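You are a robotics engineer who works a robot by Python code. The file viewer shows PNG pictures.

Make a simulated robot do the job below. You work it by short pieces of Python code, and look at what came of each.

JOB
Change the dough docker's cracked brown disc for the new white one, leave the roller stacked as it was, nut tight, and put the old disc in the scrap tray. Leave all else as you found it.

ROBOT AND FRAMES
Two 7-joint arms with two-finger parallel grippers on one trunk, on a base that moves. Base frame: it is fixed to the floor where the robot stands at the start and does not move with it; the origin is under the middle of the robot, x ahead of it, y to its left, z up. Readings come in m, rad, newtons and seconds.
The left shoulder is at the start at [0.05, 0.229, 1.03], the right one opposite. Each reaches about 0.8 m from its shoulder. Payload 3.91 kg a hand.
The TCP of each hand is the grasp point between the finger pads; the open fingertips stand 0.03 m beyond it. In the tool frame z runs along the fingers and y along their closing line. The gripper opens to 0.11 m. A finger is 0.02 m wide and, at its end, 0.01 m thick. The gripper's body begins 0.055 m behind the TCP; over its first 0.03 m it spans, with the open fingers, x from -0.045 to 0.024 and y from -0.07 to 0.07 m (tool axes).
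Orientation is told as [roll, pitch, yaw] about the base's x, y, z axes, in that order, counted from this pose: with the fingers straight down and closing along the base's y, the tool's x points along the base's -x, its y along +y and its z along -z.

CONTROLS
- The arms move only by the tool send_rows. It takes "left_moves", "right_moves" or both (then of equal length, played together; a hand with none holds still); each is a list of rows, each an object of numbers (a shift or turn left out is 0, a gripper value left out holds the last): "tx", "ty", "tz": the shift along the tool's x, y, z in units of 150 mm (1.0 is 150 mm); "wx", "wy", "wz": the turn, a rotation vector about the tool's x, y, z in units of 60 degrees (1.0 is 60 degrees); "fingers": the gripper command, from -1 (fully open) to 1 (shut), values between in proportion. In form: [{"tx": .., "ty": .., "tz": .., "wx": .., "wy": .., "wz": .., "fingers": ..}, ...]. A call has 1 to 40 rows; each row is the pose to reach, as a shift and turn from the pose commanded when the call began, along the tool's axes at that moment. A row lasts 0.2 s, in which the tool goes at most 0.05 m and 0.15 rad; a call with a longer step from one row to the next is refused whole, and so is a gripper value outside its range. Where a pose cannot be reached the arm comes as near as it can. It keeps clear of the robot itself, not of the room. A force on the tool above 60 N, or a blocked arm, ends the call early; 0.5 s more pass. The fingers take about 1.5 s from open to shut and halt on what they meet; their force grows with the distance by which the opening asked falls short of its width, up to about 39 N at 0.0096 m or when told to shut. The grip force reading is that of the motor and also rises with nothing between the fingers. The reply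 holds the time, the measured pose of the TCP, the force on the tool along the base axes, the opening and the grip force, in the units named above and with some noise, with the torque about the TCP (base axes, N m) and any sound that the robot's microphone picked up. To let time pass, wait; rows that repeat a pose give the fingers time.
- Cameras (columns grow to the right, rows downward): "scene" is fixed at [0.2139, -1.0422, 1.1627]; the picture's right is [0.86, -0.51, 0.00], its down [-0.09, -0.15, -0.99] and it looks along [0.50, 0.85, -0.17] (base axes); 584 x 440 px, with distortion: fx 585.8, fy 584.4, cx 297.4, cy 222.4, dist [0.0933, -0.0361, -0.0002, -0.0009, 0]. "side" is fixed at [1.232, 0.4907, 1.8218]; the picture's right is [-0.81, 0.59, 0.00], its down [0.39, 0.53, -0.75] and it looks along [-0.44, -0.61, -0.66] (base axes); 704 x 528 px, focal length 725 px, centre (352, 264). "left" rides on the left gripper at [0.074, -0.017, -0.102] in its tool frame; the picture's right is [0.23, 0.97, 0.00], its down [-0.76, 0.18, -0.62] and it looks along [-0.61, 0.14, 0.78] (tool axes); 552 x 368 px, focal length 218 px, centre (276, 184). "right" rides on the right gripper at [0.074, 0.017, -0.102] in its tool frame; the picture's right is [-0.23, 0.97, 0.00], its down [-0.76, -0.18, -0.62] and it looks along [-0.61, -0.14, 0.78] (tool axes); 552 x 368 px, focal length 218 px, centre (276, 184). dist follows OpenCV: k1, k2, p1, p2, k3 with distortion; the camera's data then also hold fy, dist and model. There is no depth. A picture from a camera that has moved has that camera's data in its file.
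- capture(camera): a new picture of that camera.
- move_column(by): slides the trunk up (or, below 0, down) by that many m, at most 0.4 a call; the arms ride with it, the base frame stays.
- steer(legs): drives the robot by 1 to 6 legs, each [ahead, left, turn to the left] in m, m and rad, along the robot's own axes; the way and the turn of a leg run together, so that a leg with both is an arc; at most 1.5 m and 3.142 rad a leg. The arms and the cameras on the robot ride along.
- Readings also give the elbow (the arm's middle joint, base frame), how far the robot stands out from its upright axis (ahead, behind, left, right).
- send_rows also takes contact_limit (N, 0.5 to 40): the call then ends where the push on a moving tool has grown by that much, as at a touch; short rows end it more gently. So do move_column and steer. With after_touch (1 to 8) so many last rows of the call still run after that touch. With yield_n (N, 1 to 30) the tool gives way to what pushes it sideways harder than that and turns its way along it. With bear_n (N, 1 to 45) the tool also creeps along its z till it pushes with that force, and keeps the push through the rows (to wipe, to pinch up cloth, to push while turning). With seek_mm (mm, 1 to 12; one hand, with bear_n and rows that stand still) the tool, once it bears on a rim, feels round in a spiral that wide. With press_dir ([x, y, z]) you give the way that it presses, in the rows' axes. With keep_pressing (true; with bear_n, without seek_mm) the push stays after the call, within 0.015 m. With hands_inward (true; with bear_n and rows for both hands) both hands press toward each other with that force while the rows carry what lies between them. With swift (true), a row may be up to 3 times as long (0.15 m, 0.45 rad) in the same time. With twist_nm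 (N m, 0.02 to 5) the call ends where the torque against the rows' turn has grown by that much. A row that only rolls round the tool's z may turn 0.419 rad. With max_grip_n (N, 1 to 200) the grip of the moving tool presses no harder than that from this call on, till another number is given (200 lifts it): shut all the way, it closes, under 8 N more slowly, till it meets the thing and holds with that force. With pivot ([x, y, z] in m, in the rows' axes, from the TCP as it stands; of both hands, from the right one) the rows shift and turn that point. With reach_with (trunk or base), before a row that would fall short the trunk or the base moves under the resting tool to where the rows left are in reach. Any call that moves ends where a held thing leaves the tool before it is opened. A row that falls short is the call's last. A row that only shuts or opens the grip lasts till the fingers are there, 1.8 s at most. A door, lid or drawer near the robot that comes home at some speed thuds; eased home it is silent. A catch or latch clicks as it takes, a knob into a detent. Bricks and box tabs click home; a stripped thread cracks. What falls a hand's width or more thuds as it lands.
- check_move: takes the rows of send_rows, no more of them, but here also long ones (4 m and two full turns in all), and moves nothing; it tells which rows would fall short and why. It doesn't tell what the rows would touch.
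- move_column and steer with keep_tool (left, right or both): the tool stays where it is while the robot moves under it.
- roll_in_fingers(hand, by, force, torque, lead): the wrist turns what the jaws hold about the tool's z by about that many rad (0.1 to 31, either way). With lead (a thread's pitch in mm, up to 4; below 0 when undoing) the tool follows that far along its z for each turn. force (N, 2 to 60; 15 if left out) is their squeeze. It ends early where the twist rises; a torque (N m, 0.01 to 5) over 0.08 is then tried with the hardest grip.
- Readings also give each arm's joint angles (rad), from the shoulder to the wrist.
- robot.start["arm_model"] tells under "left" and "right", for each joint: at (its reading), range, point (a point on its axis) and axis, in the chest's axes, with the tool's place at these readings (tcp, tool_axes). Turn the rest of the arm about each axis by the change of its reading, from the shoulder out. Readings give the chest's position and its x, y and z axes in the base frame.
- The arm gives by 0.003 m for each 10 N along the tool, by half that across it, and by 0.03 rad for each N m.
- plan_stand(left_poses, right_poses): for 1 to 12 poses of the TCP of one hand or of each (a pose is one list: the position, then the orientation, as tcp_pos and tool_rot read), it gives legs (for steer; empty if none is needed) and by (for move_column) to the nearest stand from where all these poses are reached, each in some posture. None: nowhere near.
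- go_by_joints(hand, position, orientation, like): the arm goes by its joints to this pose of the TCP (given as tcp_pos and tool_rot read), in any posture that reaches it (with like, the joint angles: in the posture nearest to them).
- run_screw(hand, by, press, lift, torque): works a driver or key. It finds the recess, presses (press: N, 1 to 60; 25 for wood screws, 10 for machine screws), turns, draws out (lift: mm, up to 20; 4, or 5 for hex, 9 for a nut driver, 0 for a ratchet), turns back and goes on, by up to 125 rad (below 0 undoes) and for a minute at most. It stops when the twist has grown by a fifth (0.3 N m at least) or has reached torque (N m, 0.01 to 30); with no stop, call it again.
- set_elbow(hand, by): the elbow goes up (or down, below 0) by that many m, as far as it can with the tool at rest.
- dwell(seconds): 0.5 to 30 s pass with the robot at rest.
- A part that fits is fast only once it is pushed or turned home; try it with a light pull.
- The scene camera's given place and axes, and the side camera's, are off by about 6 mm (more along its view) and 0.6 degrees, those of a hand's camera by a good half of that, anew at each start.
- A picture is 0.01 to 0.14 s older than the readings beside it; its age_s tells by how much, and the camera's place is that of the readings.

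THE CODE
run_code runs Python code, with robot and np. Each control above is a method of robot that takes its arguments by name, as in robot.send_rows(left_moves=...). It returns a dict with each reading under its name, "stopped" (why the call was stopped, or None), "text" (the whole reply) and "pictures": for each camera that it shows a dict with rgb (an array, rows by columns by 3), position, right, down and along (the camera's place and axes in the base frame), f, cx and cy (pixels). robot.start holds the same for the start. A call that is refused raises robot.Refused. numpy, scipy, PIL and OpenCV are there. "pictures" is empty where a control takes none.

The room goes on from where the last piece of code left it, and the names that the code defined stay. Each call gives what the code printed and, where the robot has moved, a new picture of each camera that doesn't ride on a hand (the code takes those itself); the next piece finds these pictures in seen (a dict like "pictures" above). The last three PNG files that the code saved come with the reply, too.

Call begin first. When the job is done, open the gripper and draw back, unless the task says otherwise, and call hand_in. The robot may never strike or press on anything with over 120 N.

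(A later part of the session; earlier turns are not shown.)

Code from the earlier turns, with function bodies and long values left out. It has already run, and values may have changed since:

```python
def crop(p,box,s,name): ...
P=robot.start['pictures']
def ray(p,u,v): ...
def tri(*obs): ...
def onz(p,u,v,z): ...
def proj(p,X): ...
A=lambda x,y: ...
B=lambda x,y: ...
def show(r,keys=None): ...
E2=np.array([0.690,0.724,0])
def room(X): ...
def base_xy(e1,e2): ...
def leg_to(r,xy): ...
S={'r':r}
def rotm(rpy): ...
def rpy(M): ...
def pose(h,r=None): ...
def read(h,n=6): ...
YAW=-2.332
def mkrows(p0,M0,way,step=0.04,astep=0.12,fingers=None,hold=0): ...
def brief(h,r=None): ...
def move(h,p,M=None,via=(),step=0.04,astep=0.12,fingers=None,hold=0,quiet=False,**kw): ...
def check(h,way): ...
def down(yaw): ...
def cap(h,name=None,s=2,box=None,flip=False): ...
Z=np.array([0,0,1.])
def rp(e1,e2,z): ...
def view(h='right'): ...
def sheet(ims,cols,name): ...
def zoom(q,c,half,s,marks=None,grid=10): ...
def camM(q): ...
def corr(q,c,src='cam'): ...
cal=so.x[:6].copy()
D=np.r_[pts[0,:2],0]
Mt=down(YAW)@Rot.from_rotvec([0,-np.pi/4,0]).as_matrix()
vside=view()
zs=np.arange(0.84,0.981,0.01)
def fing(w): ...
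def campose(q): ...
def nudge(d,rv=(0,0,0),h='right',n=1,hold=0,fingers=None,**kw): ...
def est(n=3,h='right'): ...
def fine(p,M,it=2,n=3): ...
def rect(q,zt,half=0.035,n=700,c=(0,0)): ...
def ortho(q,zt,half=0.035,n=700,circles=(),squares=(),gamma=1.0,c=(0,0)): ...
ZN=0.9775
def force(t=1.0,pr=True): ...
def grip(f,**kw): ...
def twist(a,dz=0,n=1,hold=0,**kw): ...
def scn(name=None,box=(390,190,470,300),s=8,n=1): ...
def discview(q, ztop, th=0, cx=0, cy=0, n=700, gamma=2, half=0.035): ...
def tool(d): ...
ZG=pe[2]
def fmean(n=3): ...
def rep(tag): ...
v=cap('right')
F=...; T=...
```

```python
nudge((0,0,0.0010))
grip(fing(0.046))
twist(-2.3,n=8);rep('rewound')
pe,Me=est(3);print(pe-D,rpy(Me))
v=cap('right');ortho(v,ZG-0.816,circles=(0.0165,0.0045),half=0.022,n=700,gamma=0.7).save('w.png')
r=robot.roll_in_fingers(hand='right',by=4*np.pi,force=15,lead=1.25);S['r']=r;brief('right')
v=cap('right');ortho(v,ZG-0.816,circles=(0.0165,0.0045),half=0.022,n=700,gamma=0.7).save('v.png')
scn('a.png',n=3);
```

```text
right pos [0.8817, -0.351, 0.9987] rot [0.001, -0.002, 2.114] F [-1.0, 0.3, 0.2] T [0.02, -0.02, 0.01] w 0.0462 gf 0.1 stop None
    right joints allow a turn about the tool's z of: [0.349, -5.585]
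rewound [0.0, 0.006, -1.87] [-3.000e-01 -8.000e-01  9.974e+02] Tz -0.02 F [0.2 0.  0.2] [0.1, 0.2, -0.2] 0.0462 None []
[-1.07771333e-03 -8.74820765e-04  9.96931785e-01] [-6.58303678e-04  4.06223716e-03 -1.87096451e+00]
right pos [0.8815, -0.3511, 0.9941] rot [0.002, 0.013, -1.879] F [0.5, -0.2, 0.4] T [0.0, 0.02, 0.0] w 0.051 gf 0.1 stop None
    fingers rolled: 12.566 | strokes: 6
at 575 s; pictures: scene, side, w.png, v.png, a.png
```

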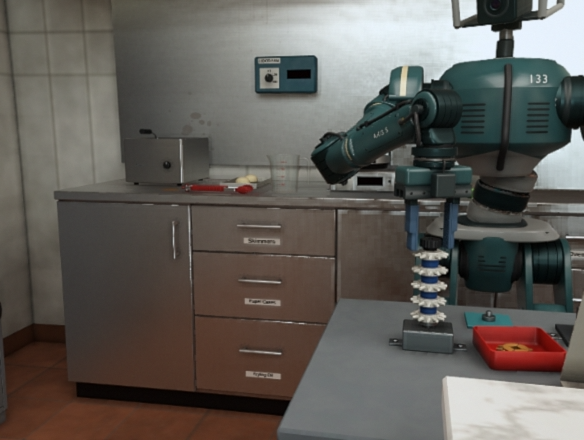

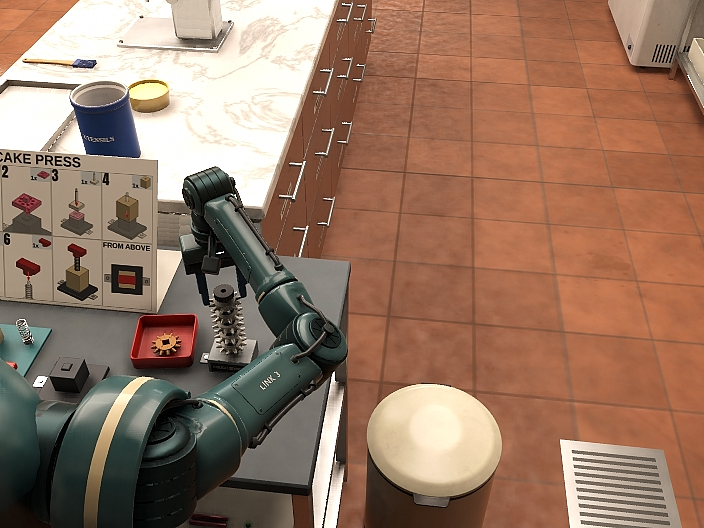

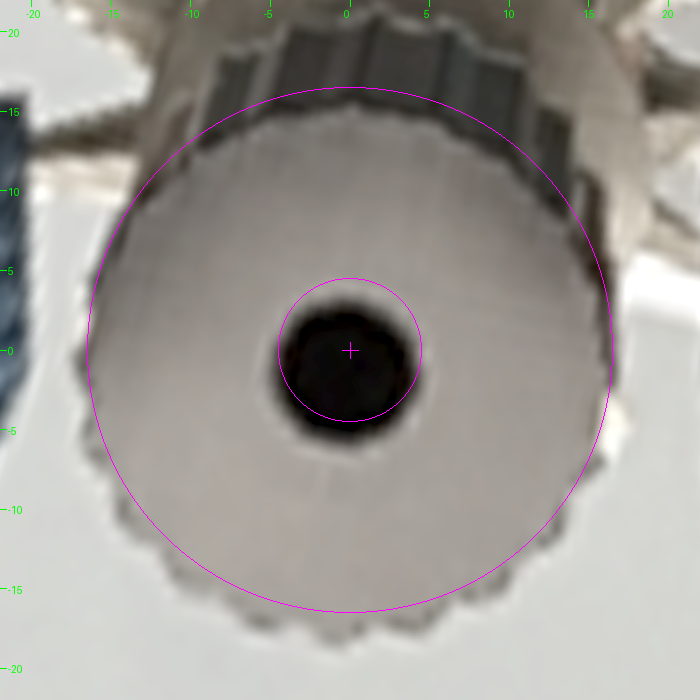

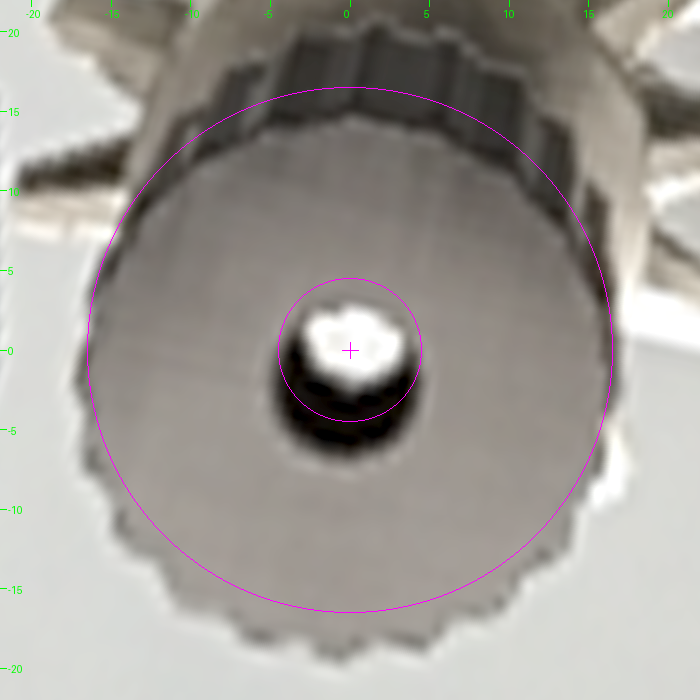

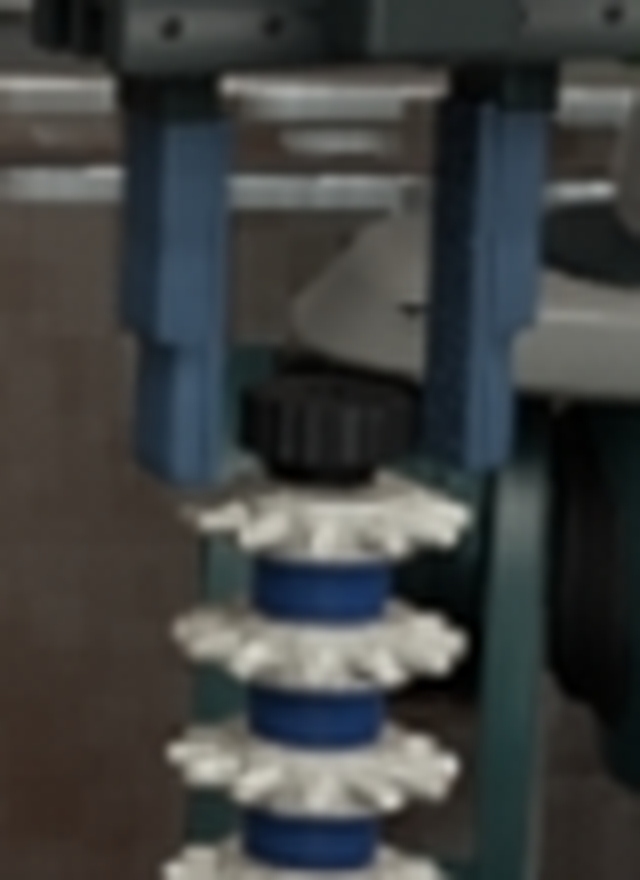

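```python
fine(D+0.9968*Z,down(-1.879),it=2)
twist(-1.5,n=5)
fine(D+0.9966*Z,down(-0.379),it=1)
v=cap('right');ortho(v,ZG-0.816,circles=(0.0165,0.0045),half=0.022,n=700,gamma=0.7).save('w.png')
grip(1,max_grip_n=30)
F,T=fmean(2);print(F,T)
turned=16.4
def stroke(nsteps,a=0.4,lim=0.07):
    global turned
    for i in range(nsteps):
        twist(a,dz=0.00125*a/2/np.pi,n=max(1,int(np.ceil(a/0.14))),hold=4);turned+=a;F,T=rep('%.2f'%turned)
        if abs(T[2])>lim or np.linalg.norm(F)>10: return True
    return False
hit=stroke(9)
```

```text
err mm [-0.59 -0.15 -2.23] mrad [12.5 -4.3 -0.3]
 err mm [ 1.11 -1.06 -0.77] mrad [ 1.9  2.5 -3.1]
 err mm [-0.42  0.7   0.41] mrad [-3.2 -2.6  3.8]
right pos [0.8812, -0.351, 0.9981] rot [0.0, 0.004, -0.378] F [-1.5, -3.3, -0.3] T [-0.05, 0.07, 0.02] w 0.0321 gf 26.8 stop None
    right joints allow a turn about the tool's z of: [4.189, -1.92]
[ 1.391905   -3.94254615  0.35557045] [-0.03517562 -0.03444196 -0.00514074]
16.80 [-0.003, 0.002, -0.775] [ 1.00e-01 -1.00e-01  9.98e+02] Tz -0.03 F [-3.   0.8  0.5] [2.7, -1.5, -0.5] 0.0321 None []
17.20 [-0.001, 0.003, -1.184] [ 1.000e-01 -1.000e-01  9.979e+02] Tz 0.02 F [-0.4 -0.4  0.6] [-0.2, -0.5, -0.6] 0.0321 None []
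17.60 [-0.004, 0.001, -1.583] [ 1.000e-01 -1.000e-01  9.978e+02] Tz -0.06 F [-3.3 -1.7  0.3] [-1.7, -3.3, -0.3] 0.0321 None []
18.00 [-0.007, 0.003, -1.973] [ 2.000e-01 -1.000e-01  9.977e+02] Tz 0.07 F [ 0.4 -0.1  0.3] [0.1, 0.4, -0.3] 0.0321 None []
18.40 [-0.006, 0.005, -2.382] [ 1.000e-01 -2.000e-01  9.977e+02] Tz 0.06 F [-0.4 -0.1 -0.8] [-0.4, -0.2, 0.8] 0.0321 None []
18.80 [-0.005, 0.003, -2.782] [ 1.000e-01 -2.000e-01  9.976e+02] Tz 0.03 F [-0.3 -0.2  0.4] [-0.4, 0.1, -0.4] 0.0321 None []
19.20 [-0.005, 0.002, 3.096] [3.000e-01 2.000e-01 9.964e+02] Tz -0.06 F [-1.7  2.5  0.8] [-1.8, -2.4, -0.8] 0.0321 None []
19.60 [-0.001, 0.002, 2.701] [2.000e-01 2.000e-01 9.963e+02] Tz 0.02 F [1.6 3.  0.3] [0.2, -3.4, -0.3] 0.0321 None []
20.00 [-0.001, 0.001, 2.3] [3.000e-01 2.000e-01 9.962e+02] Tz -0.06 F [ 1.1  3.7 -0.3] [-2.0, -3.3, 0.3] 0.0321 None []
at 597 s; pictures: scene, side, w.png
```

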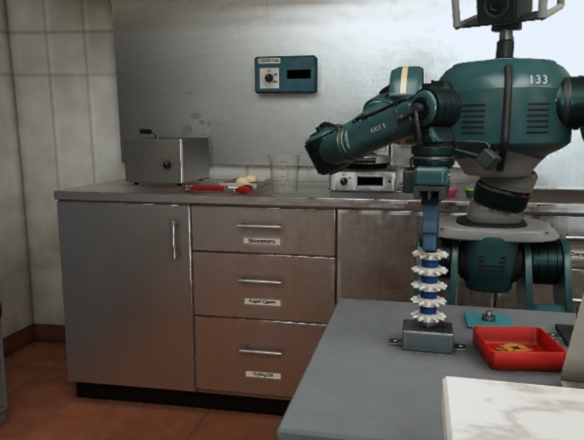

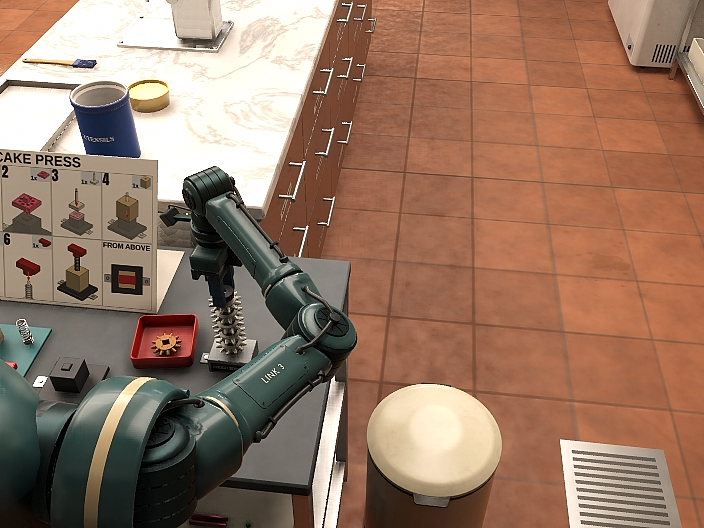

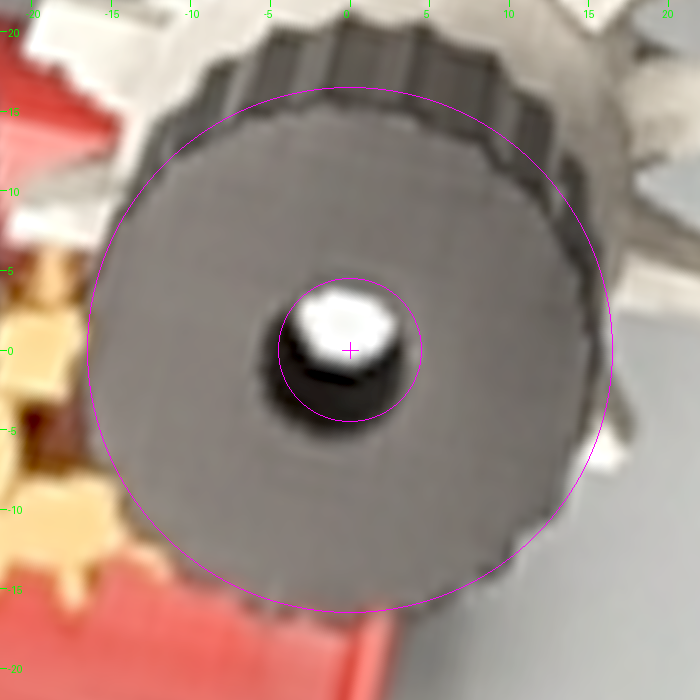

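```python
nudge((-0.0002,-0.0006,0))
def regrip(back,g=30):
    robot.send_rows(right_moves=[dict(fingers=fing(0.046))])
    twist(-back,n=int(np.ceil(back/0.3)))
    S['r']=robot.send_rows(right_moves=[dict(fingers=1)],max_grip_n=g);rep('regrip')
regrip(4.0)
hit=stroke(10,lim=0.09)
scn('a.png',n=3);
```

```text
regrip [0.002, -0.001, 0.024] [-1.000e-01  2.000e-01  9.961e+02] Tz 0.01 F [-1.2 -0.4 -0.1] [1.2, -0.4, 0.1] 0.0325 None []
20.40 [0.002, -0.001, -0.376] [-1.00e-01  3.00e-01  9.96e+02] Tz -0.02 F [1.1 0.3 0.1] [-0.9, 0.7, -0.1] 0.0325 None []
20.80 [0.002, -0.003, -0.775] [-0.000e+00  4.000e-01  9.959e+02] Tz 0.03 F [-0.7 -0.3 -0.1] [0.3, -0.7, 0.1] 0.0325 None []
21.20 [0.002, -0.002, -1.181] [1.000e-01 5.000e-01 9.959e+02] Tz -0.01 F [-0.  -0.2 -0.9] [-0.2, -0.1, 0.9] 0.0325 None []
21.60 [0.001, -0.002, -1.583] [-6.000e-01 -1.000e-01  9.958e+02] Tz -0.0 F [-0.3  0.   1. ] [0.0, -0.3, -1.0] 0.0325 None []
22.00 [0.002, -0.004, -1.981] [-5.000e-01 -1.000e-01  9.957e+02] Tz 0.05 F [-1.1  2.7 -0.1] [2.0, -2.1, 0.1] 0.0325 None []
22.40 [0.002, -0.003, -2.378] [-3.000e-01 -1.000e-01  9.956e+02] Tz 0.01 F [ 0.8  0.9 -0.2] [1.2, -0.1, 0.2] 0.0325 None []
22.80 [0.002, -0.002, -2.78] [-3.000e-01 -2.000e-01  9.956e+02] Tz -0.0 F [1.9 2.1 0.6] [2.5, -1.3, -0.6] 0.0325 None []
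23.20 [0.002, 0.0, 3.102] [-3.000e-01 -4.000e-01  9.955e+02] Tz -0.01 F [2.6 1.8 0. ] [2.5, -1.9, 0.0] 0.0325 None []
23.60 [0.001, 0.0, 2.701] [-3.000e-01 -5.000e-01  9.954e+02] Tz -0.01 F [0.7 0.5 1. ] [0.4, -0.7, -1.0] 0.0325 None []
24.00 [0.0, 0.002, 2.303] [-4.000e-01 -5.000e-01  9.953e+02] Tz -0.05 F [2.  3.  0.1] [-0.9, -3.5, -0.1] 0.0325 None []
at 617 s; pictures: scene, side, a.png
```

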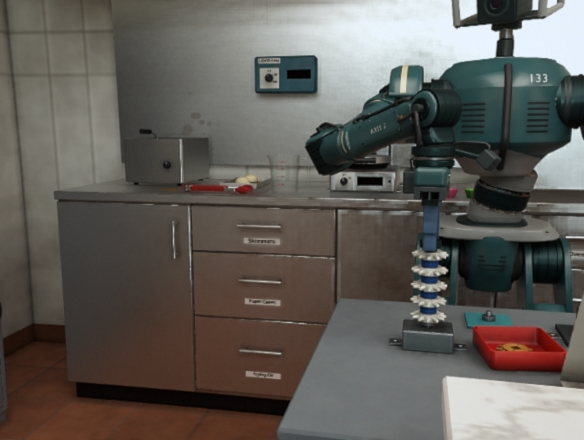

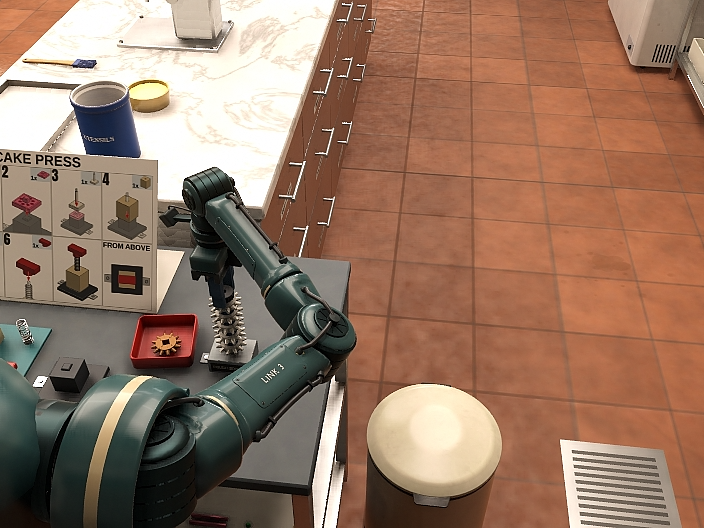

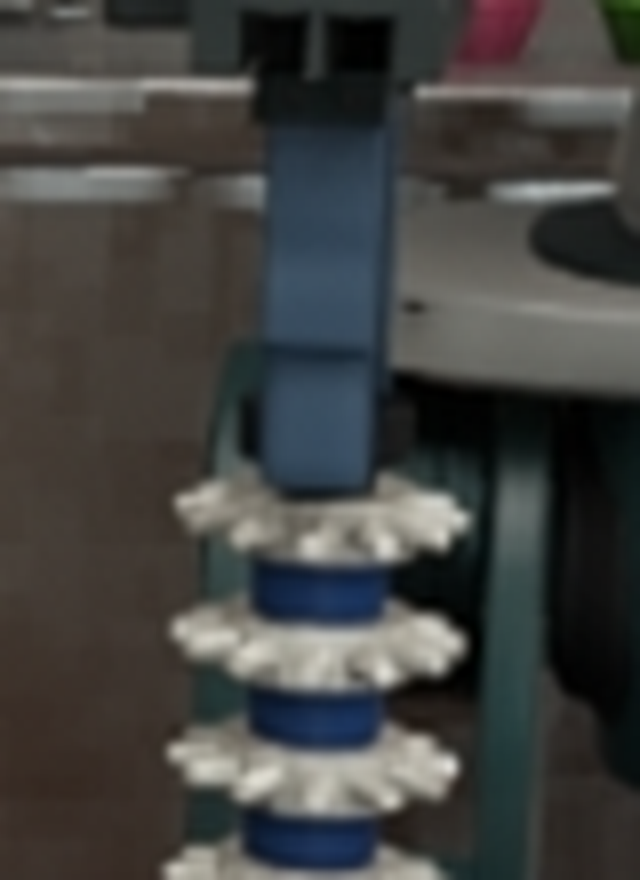

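```python
regrip(3.6,g=200)
hit=stroke(18,a=0.2,lim=0.13)
```

```text
regrip [0.002, -0.001, -0.377] [-2.00e-01  0.00e+00  9.94e+02] Tz 0.02 F [-0.1  0.7 -0.7] [0.3, 0.6, 0.7] 0.0315 None []
24.20 [0.004, -0.002, -0.577] [-1.00e-01  1.00e-01  9.94e+02] Tz -0.03 F [ 0.4 -0.5 -1.2] [-0.6, -0.2, 1.2] 0.0315 None []
24.40 [0.005, -0.003, -0.775] [-1.00e-01  2.00e-01  9.94e+02] Tz -0.07 F [-0.6  0.4 -0.8] [0.7, -0.2, 0.8] 0.0315 None []
24.60 [0.005, 0.001, -0.975] [1.000e-01 3.000e-01 9.939e+02] Tz -0.07 F [ 1.3 -0.3  0.1] [-1.0, 0.9, -0.1] 0.0315 None []
24.80 [0.006, 0.002, -1.173] [1.000e-01 3.000e-01 9.939e+02] Tz -0.08 F [-1.5 -0.1 -0. ] [0.5, -1.4, 0.0] 0.0315 None []
25.00 [0.004, 0.003, -1.379] [3.000e-01 4.000e-01 9.939e+02] Tz -0.14 F [ 3.3  2.3 -0.2] [1.6, 3.7, 0.2] 0.0315 None []
at 628 s; pictures: scene, side
```

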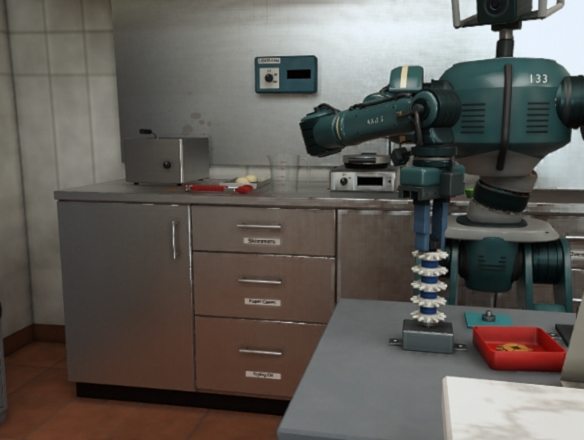

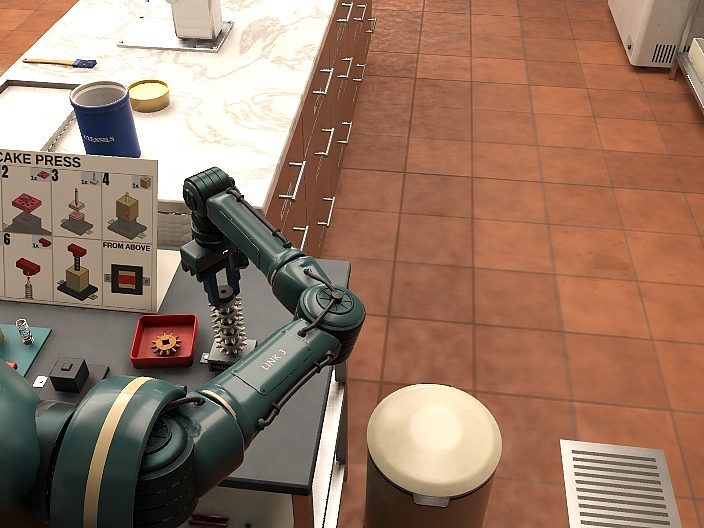

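```python
hit=stroke(16,a=0.08,lim=0.28)
v=cap('right');ortho(v,0.9935-0.9765,circles=(0.0165,0.0045),half=0.035,n=700,gamma=0.9).save('v.png')
```

```text
25.08 [0.003, 0.001, -1.456] [3.000e-01 4.000e-01 9.939e+02] Tz -0.15 F [-0.3 -0.7 -0.4] [-0.7, -0.4, 0.4] 0.0315 None []
25.16 [0.002, 0.001, -1.534] [4.000e-01 4.000e-01 9.938e+02] Tz -0.16 F [-0.2  0.4  0. ] [0.4, -0.2, 0.0] 0.0315 None []
25.24 [0.002, 0.002, -1.614] [4.000e-01 4.000e-01 9.938e+02] Tz -0.14 F [-0.1 -0.5  0.7] [-0.5, -0.1, -0.7] 0.0315 None []
25.32 [0.002, 0.001, -1.693] [-2.100e+00  2.000e-01  9.939e+02] Tz -0.17 F [-0.8 -0.6 -0.1] [-0.7, -0.7, 0.1] 0.0315 None []
25.40 [0.001, 0.001, -1.773] [-2.100e+00  2.000e-01  9.939e+02] Tz -0.17 F [-0.4 -0.6 -0.2] [-0.7, -0.3, 0.2] 0.0315 None []
25.48 [0.002, 0.002, -1.853] [-2.000e+00  2.000e-01  9.939e+02] Tz -0.17 F [-0.2 -0.8 -0.4] [-0.8, 0.0, 0.4] 0.0315 None []
25.56 [0.002, 0.0, -1.93] [-2.000e+00  2.000e-01  9.939e+02] Tz -0.15 F [ 0.6  0.4 -0.5] [0.6, 0.4, 0.5] 0.0315 None []
25.64 [0.0, 0.001, -2.016] [-1.900e+00  2.000e-01  9.939e+02] Tz -0.2 F [ 3.  -0.2 -0.6] [1.1, 2.8, 0.6] 0.0315 None []
25.72 [-0.001, 0.002, -2.097] [-1.900e+00  1.000e-01  9.939e+02] Tz -0.17 F [-0.4 -0.5  0.4] [-0.6, -0.1, -0.4] 0.0315 None []
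25.80 [0.001, 0.003, -2.17] [-1.800e+00  1.000e-01  9.939e+02] Tz -0.22 F [3.2 2.4 0.1] [3.8, 1.3, -0.1] 0.0313 None []
25.88 [-0.005, 0.007, -2.252] [-1.800e+00 -1.000e-01  9.939e+02] Tz -0.22 F [ 2.1 -0.8 -0.6] [0.7, 2.1, 0.6] 0.0313 None []
25.96 [-0.005, 0.005, -2.333] [-1.700e+00 -1.000e-01  9.939e+02] Tz -0.24 F [ 3.1 -0.8 -0.3] [1.6, 2.8, 0.3] 0.0313 None []
26.04 [-0.005, 0.006, -2.414] [-1.700e+00 -2.000e-01  9.938e+02] Tz -0.24 F [1.4 0.5 0.1] [1.4, 0.6, -0.1] 0.0313 None []
26.12 [-0.005, 0.0, -2.488] [-1.600e+00 -1.000e-01  9.938e+02] Tz -0.26 F [1.  3.  0.7] [2.6, -1.8, -0.7] 0.0313 None []
26.20 [-0.005, 0.001, -2.568] [-1.600e+00 -2.000e-01  9.938e+02] Tz -0.29 F [ 1.6  2.9 -0.9] [2.9, -1.6, 0.9] 0.0313 None []
at 645 s; pictures: scene, side, v.png
```

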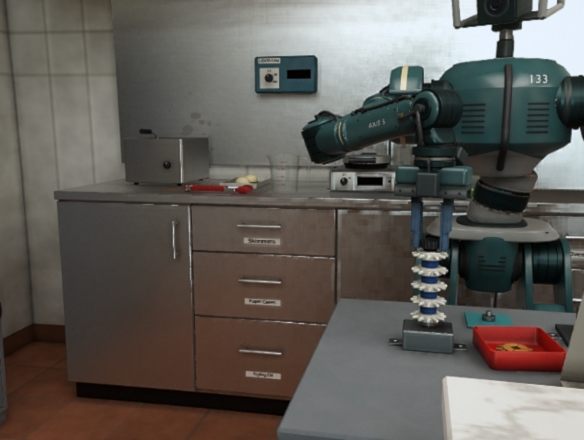

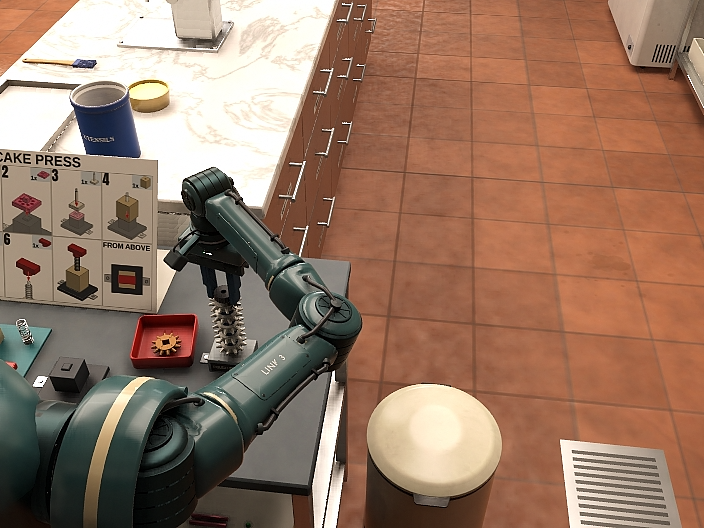

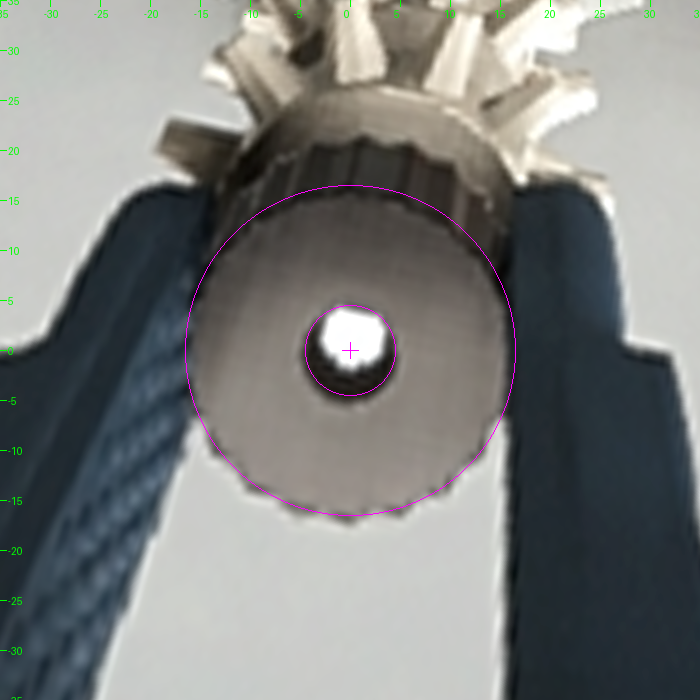

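```python
for i in range(4):
    twist(-0.03,hold=5);turned-=0.03;rep('%.2f'%turned)
for i in range(8):
    twist(0.05,hold=5);turned+=0.05;F,T=rep('%.2f'%turned)
    if abs(T[2])>0.37: break
```

```text
26.17 [-0.008, 0.0, -2.548] [-1.600e+00 -2.000e-01  9.938e+02] Tz -0.05 F [-0.1  0.9  0.1] [0.4, -0.8, -0.1] 0.0313 None []
26.14 [-0.006, 0.0, -2.522] [-1.600e+00 -2.000e-01  9.938e+02] Tz 0.06 F [ 1.4  2.9 -0.1] [2.8, -1.6, 0.1] 0.0313 None []
26.11 [-0.005, 0.003, -2.49] [-1.700e+00 -1.000e-01  9.938e+02] Tz 0.05 F [ 0.3  2.9 -0.4] [2.0, -2.1, 0.4] 0.0313 None []
26.08 [-0.004, 0.002, -2.458] [-1.700e+00 -1.000e-01  9.938e+02] Tz 0.06 F [ 0.7  2.9 -0.3] [2.4, -1.8, 0.3] 0.0313 None []
26.13 [-0.007, 0.004, -2.506] [-1.600e+00 -2.000e-01  9.938e+02] Tz -0.04 F [ 0.1 -0.   0.3] [0.1, 0.1, -0.3] 0.0313 None []
26.18 [-0.006, 0.001, -2.557] [-1.600e+00 -2.000e-01  9.938e+02] Tz -0.1 F [ 0.3 -1.2  0.1] [-0.4, 1.2, -0.1] 0.0313 None []
26.23 [-0.009, 0.003, -2.602] [-1.600e+00 -3.000e-01  9.938e+02] Tz -0.17 F [ 0.3 -1.  -0.2] [-0.3, 1.0, 0.2] 0.0313 None []
26.28 [-0.006, 0.004, -2.654] [-1.700e+00 -2.000e-01  9.938e+02] Tz -0.2 F [1.4 3.5 0.2] [2.9, -2.4, -0.2] 0.0313 None []
26.33 [-0.006, 0.004, -2.7] [-1.700e+00 -3.000e-01  9.938e+02] Tz -0.2 F [ 2.5  2.6 -0.6] [3.4, -1.3, 0.6] 0.0313 None []
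26.38 [-0.005, 0.002, -2.752] [-1.600e+00 -3.000e-01  9.938e+02] Tz -0.23 F [3.  2.9 0.1] [3.9, -1.5, -0.1] 0.0313 None []
26.43 [-0.005, 0.001, -2.795] [-1.600e+00 -3.000e-01  9.938e+02] Tz -0.24 F [ 2.1  1.4 -1. ] [2.4, -0.6, 1.0] 0.0313 None []
26.48 [-0.005, 0.003, -2.853] [-3.000e-01 -1.100e+00  9.949e+02] Tz -0.28 F [2.3 1.7 0.3] [2.7, -1.0, -0.3] 0.0313 None []
at 662 s; pictures: scene, side
```

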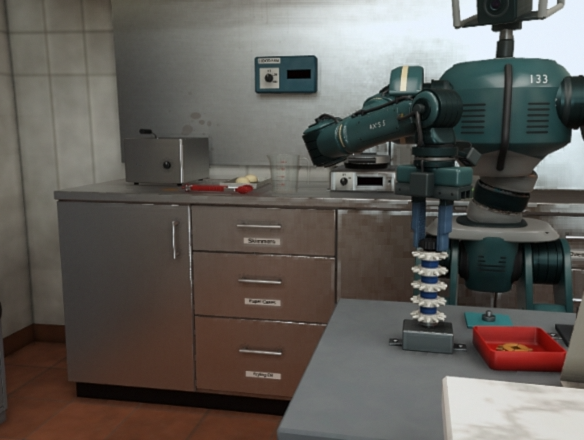

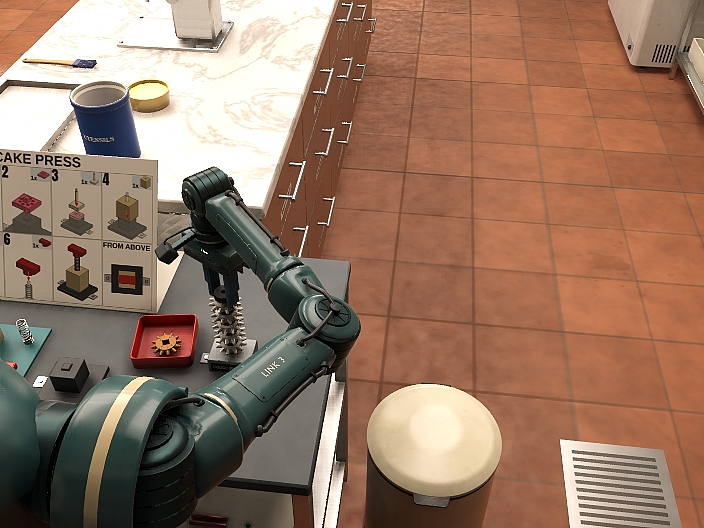

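```python
for i in range(16):
    twist(0.07,hold=4);turned+=0.07;F,T=rep('%.2f'%turned)
    if abs(T[2])>0.46 or np.linalg.norm(F)>12: break
v=cap('right');ortho(v,0.9935-0.9765,circles=(0.0165,0.0045),half=0.035,n=700,gamma=0.9).save('v.png')
```

```text
26.55 [-0.005, 0.001, -2.919] [-2.000e-01 -1.000e+00  9.949e+02] Tz -0.27 F [ 1.5  1.7 -0. ] [1.8, -1.3, 0.0] 0.0313 None []
26.62 [-0.006, 0.003, -2.988] [-3.000e-01 -1.100e+00  9.949e+02] Tz -0.28 F [ 2.6  1.6 -0. ] [2.8, -1.2, 0.0] 0.0313 None []
26.69 [0.0, 0.003, -3.057] [-3.000e-01 -1.100e+00  9.949e+02] Tz -0.29 F [2.9 1.5 0.3] [3.0, -1.3, -0.3] 0.0313 None []
26.76 [-0.002, 0.002, -3.127] [-3.000e-01 -1.100e+00  9.949e+02] Tz -0.34 F [ 3.   0.8 -0.7] [3.0, -0.8, 0.7] 0.0313 None []
26.83 [0.0, 0.001, 3.089] [-3.000e-01 -1.100e+00  9.949e+02] Tz -0.34 F [ 3.5  2.9 -0.4] [3.3, -3.1, 0.4] 0.0313 None []
26.90 [0.0, 0.002, 3.016] [-3.000e-01 -1.100e+00  9.949e+02] Tz -0.36 F [ 3.   0.7 -0.4] [2.9, -1.1, 0.4] 0.0313 None []
26.97 [0.002, 0.003, 2.95] [-3.000e-01 -1.100e+00  9.949e+02] Tz -0.36 F [2.3 1.1 0.5] [2.1, -1.5, -0.5] 0.0313 None []
27.04 [0.004, -0.001, 2.878] [-3.000e-01 -1.100e+00  9.949e+02] Tz -0.34 F [4.3 0.6 0.2] [4.0, -1.7, -0.2] 0.0313 None []
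27.11 [0.003, 0.003, 2.812] [-3.000e-01 -1.100e+00  9.949e+02] Tz -0.36 F [ 2.2 -0.3  0.3] [2.2, -0.4, -0.3] 0.0313 None []
27.18 [0.002, 0.0, 2.753] [-7.000e-01 -1.100e+00  9.949e+02] Tz -0.84 F [ 0.4 -0.3  0.1] [0.5, 0.1, -0.1] 0.0318 None []
at 673 s; pictures: scene, side, v.png
```

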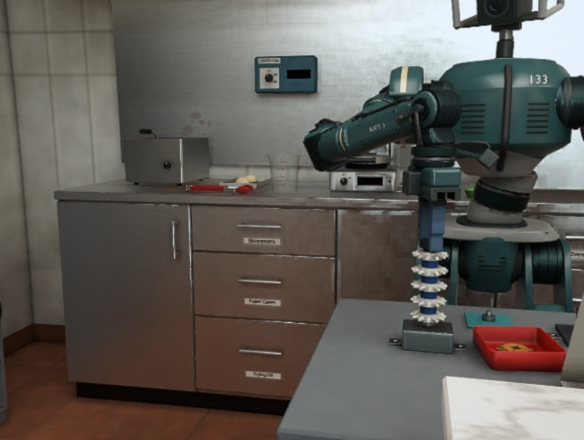

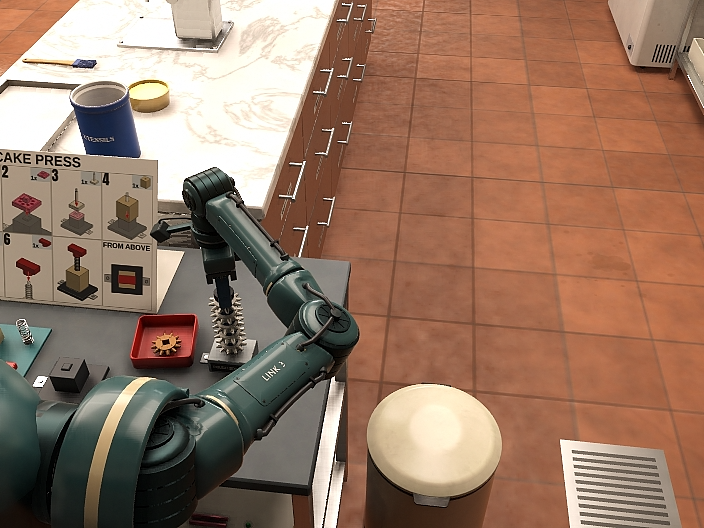

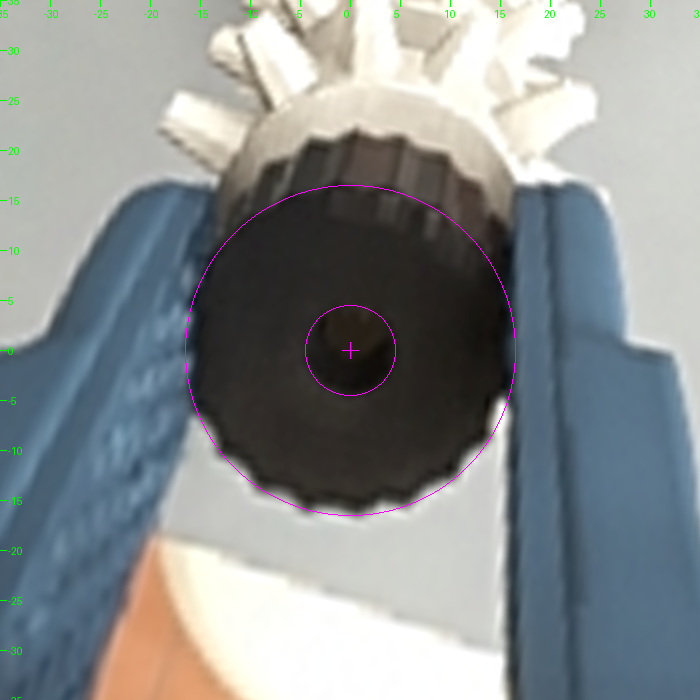

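```python
print(S['r']['text'])
grip(fing(0.055))
nudge((0,0,0.045),n=8,contact_limit=4);brief('right')
twist(-(2*np.pi+YAW-2.753),n=6);brief('right')
fine(D+1.012*Z,down(YAW),it=2)
v=cap('right');ortho(v,1.012-ZN,circles=(0.017,0.0047)).save('w.png')
r=move('right',D+1.05*Z,down(YAW),fingers=-1)
grip(-1)
way=[(D+0.16*E2+1.05*Z,down(YAW)),(D+0.12*E2+1.0*Z,Mt),(D+0.07*E2+0.97*Z,Mt)]
r=move('right',*way[-1],via=way[:-1]);v2=view()
ims=[]
for q in (vside,v2):
    vc=corr(q,cal);ims.append(zoom(q,proj(vc,D+0.91*Z)[0],90,4,marks=proj(vc,D+zs[:,None]*Z),grid=0).rotate(180))
sheet(ims,2,'v.png')
```

```text
time: 672.6
left_tcp_pos: [1.3218, -0.5402, 1.199]
left_tool_rot: [0.004, 0.0, -2.332]
left_contact_force: [1.2, 0.2, 1.0]
left_mean force: [0.27, -0.01, 0.0]
left_ft_torque: [0.0, -0.01, -0.03]
left_gripper_width: 0.11
left_finger_force: 0.0
left_joint angles: [2.154, 1.171, -1.627, 1.965, 1.977, -1.923, 0.867]
left_elbow: [1.6016, -0.5376, 1.2795]
right_tcp_pos: [0.8804, -0.352, 0.9949]
right_tool_rot: [0.002, 0.0, 2.753]
right_contact_force: [0.5, 0.1, -0.1]
right_mean force: [1.57, -0.82, -0.25]
right_ft_torque: [-0.1, 0.03, 0.84]
right_gripper_width: 0.0318
right_finger_force: 38.9
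right_joint angles: [1.239, 0.443, -1.107, 1.398, 1.211, -1.815, 2.028]
right_elbow: [0.8788, -0.0596, 1.1192]
right joints allow a turn about the tool's z of: [1.047, -5.061]
trunk travel left (down, up): [-0.424, 0.079]
robot x, y, heading: [1.3519, -0.066, -2.339]
stands out: [0.596, 0.295, 0.57, 0.419]
chest position: [1.354, -0.0651, 1.2045]
chest axes: [[-0.6969, -0.7172, -0.0002], [0.7172, -0.6969, 0.0], [-0.0001, -0.0002, 1.0]]
stops so far: 1
right pos [0.8803, -0.352, 0.9949] rot [0.001, 0.001, 2.727] F [-0.2, -0.2, 0.6] T [0.03, -0.01, 0.02] w 0.0545 gf 0.1 stop None
    right joints allow a turn about the tool's z of: [1.047, -5.061]
right pos [0.8817, -0.3516, 1.04] rot [0.001, -0.001, 2.725] F [0.8, 0.2, -1.4] T [-0.01, 0.03, 0.01] w 0.0545 gf 0.1 stop None
    right joints allow a turn about the tool's z of: [0.873, -5.061]
right pos [0.8819, -0.3516, 1.0402] rot [0.002, 0.0, -2.356] F [0.0, 0.4, 0.4] T [-0.02, -0.01, 0.0] w 0.0545 gf 0.0 stop None
    right joints allow a turn about the tool's z of: [2.094, -3.84]
 err mm [-0.18 -0.49 27.52] mrad [ -1.5  -1.8 -26.2]
 err mm [ 0.44  0.45 -0.12] mrad [ 4.1  6.4 -1.7]
right pos [0.8815, -0.3497, 1.0505] rot [0.0, 0.0, -2.334] F [0.0, -0.2, -0.1] T [0.01, 0.02, -0.01] w 0.1099 gf 0.0 stop None
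    right joints allow a turn about the tool's z of: [2.094, -3.84]
right pos [0.8814, -0.3498, 1.0503] rot [0.0, 0.0, -2.334] F [-0.8, 0.4, -0.3] T [0.01, 0.02, 0.01] w 0.1099 gf 0.1 stop None
    right joints allow a turn about the tool's z of: [2.094, -3.84]
right pos [0.929, -0.3009, 0.9693] rot [0.001, -0.785, -2.329] F [-0.4, -0.1, -0.1] T [0.03, 0.03, 0.02] w 0.1099 gf 0.0 stop None
    right joints allow a turn about the tool's z of: [2.793, -5.236]
at 685 s; pictures: scene, side, w.png, v.png
```

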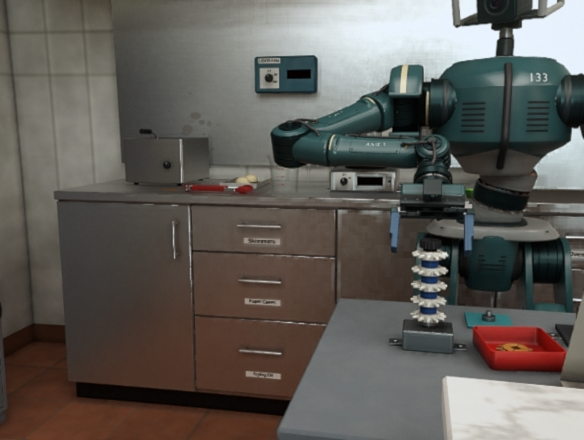

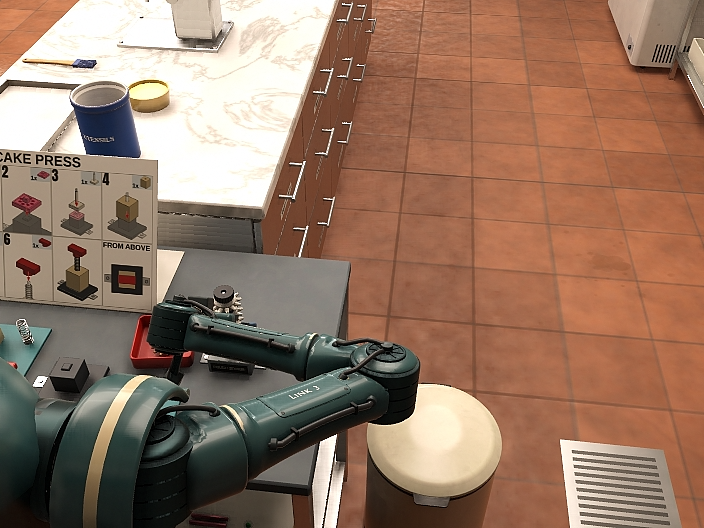

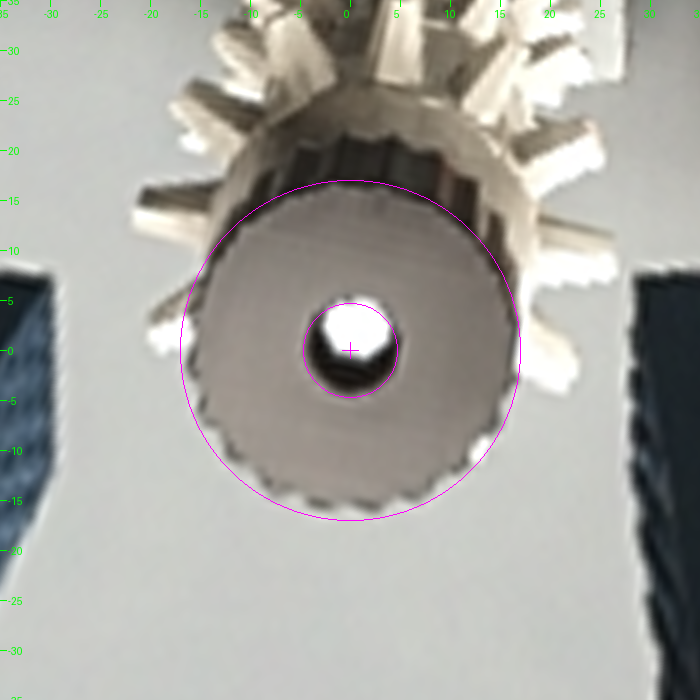

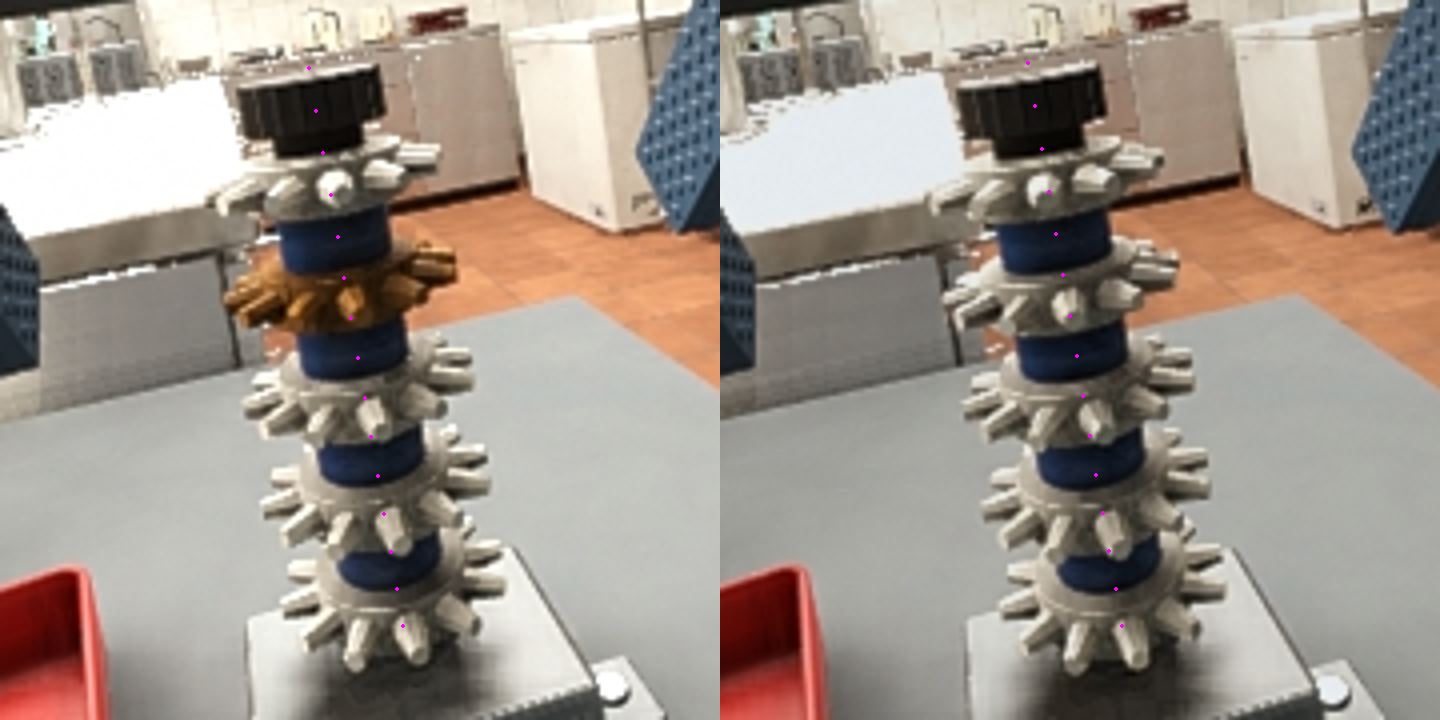

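```python
r=move('right',rp(0.70,0.52,1.2),down(YAW),via=[(D+0.13*E2+1.01*Z,Mt),(D+0.16*E2+1.08*Z,down(YAW))])
r=robot.dwell(seconds=3);S['r']=r;brief('right')
a=robot.capture(camera='scene')['pictures']['scene'];b=robot.capture(camera='side')['pictures']['side']
sheet([crop(P['scene'],(370,220,584,390),3,'t.png'),crop(a,(370,220,584,390),3,'t.png')],2,'a.png')
sheet([crop(P['side'],(0,140,350,490),2,'t.png'),crop(b,(0,140,350,490),2,'t.png')],2,'b.png')
cap('left','left.png');
```

```text
right pos [0.8648, -0.1076, 1.2008] rot [0.002, 0.001, -2.326] F [-0.6, 0.7, 0.4] T [0.01, 0.03, -0.02] w 0.1099 gf 0.2 stop None
    right joints allow a turn about the tool's z of: [2.094, -3.84]
right pos [0.8649, -0.1079, 1.2003] rot [0.0, 0.001, -2.328] F [0.0, 0.4, 0.1] T [0.01, 0.0, -0.01] w 0.1099 gf 0.1 stop None
at 691 s; pictures: scene, side, t.png, b.png, left.png
```

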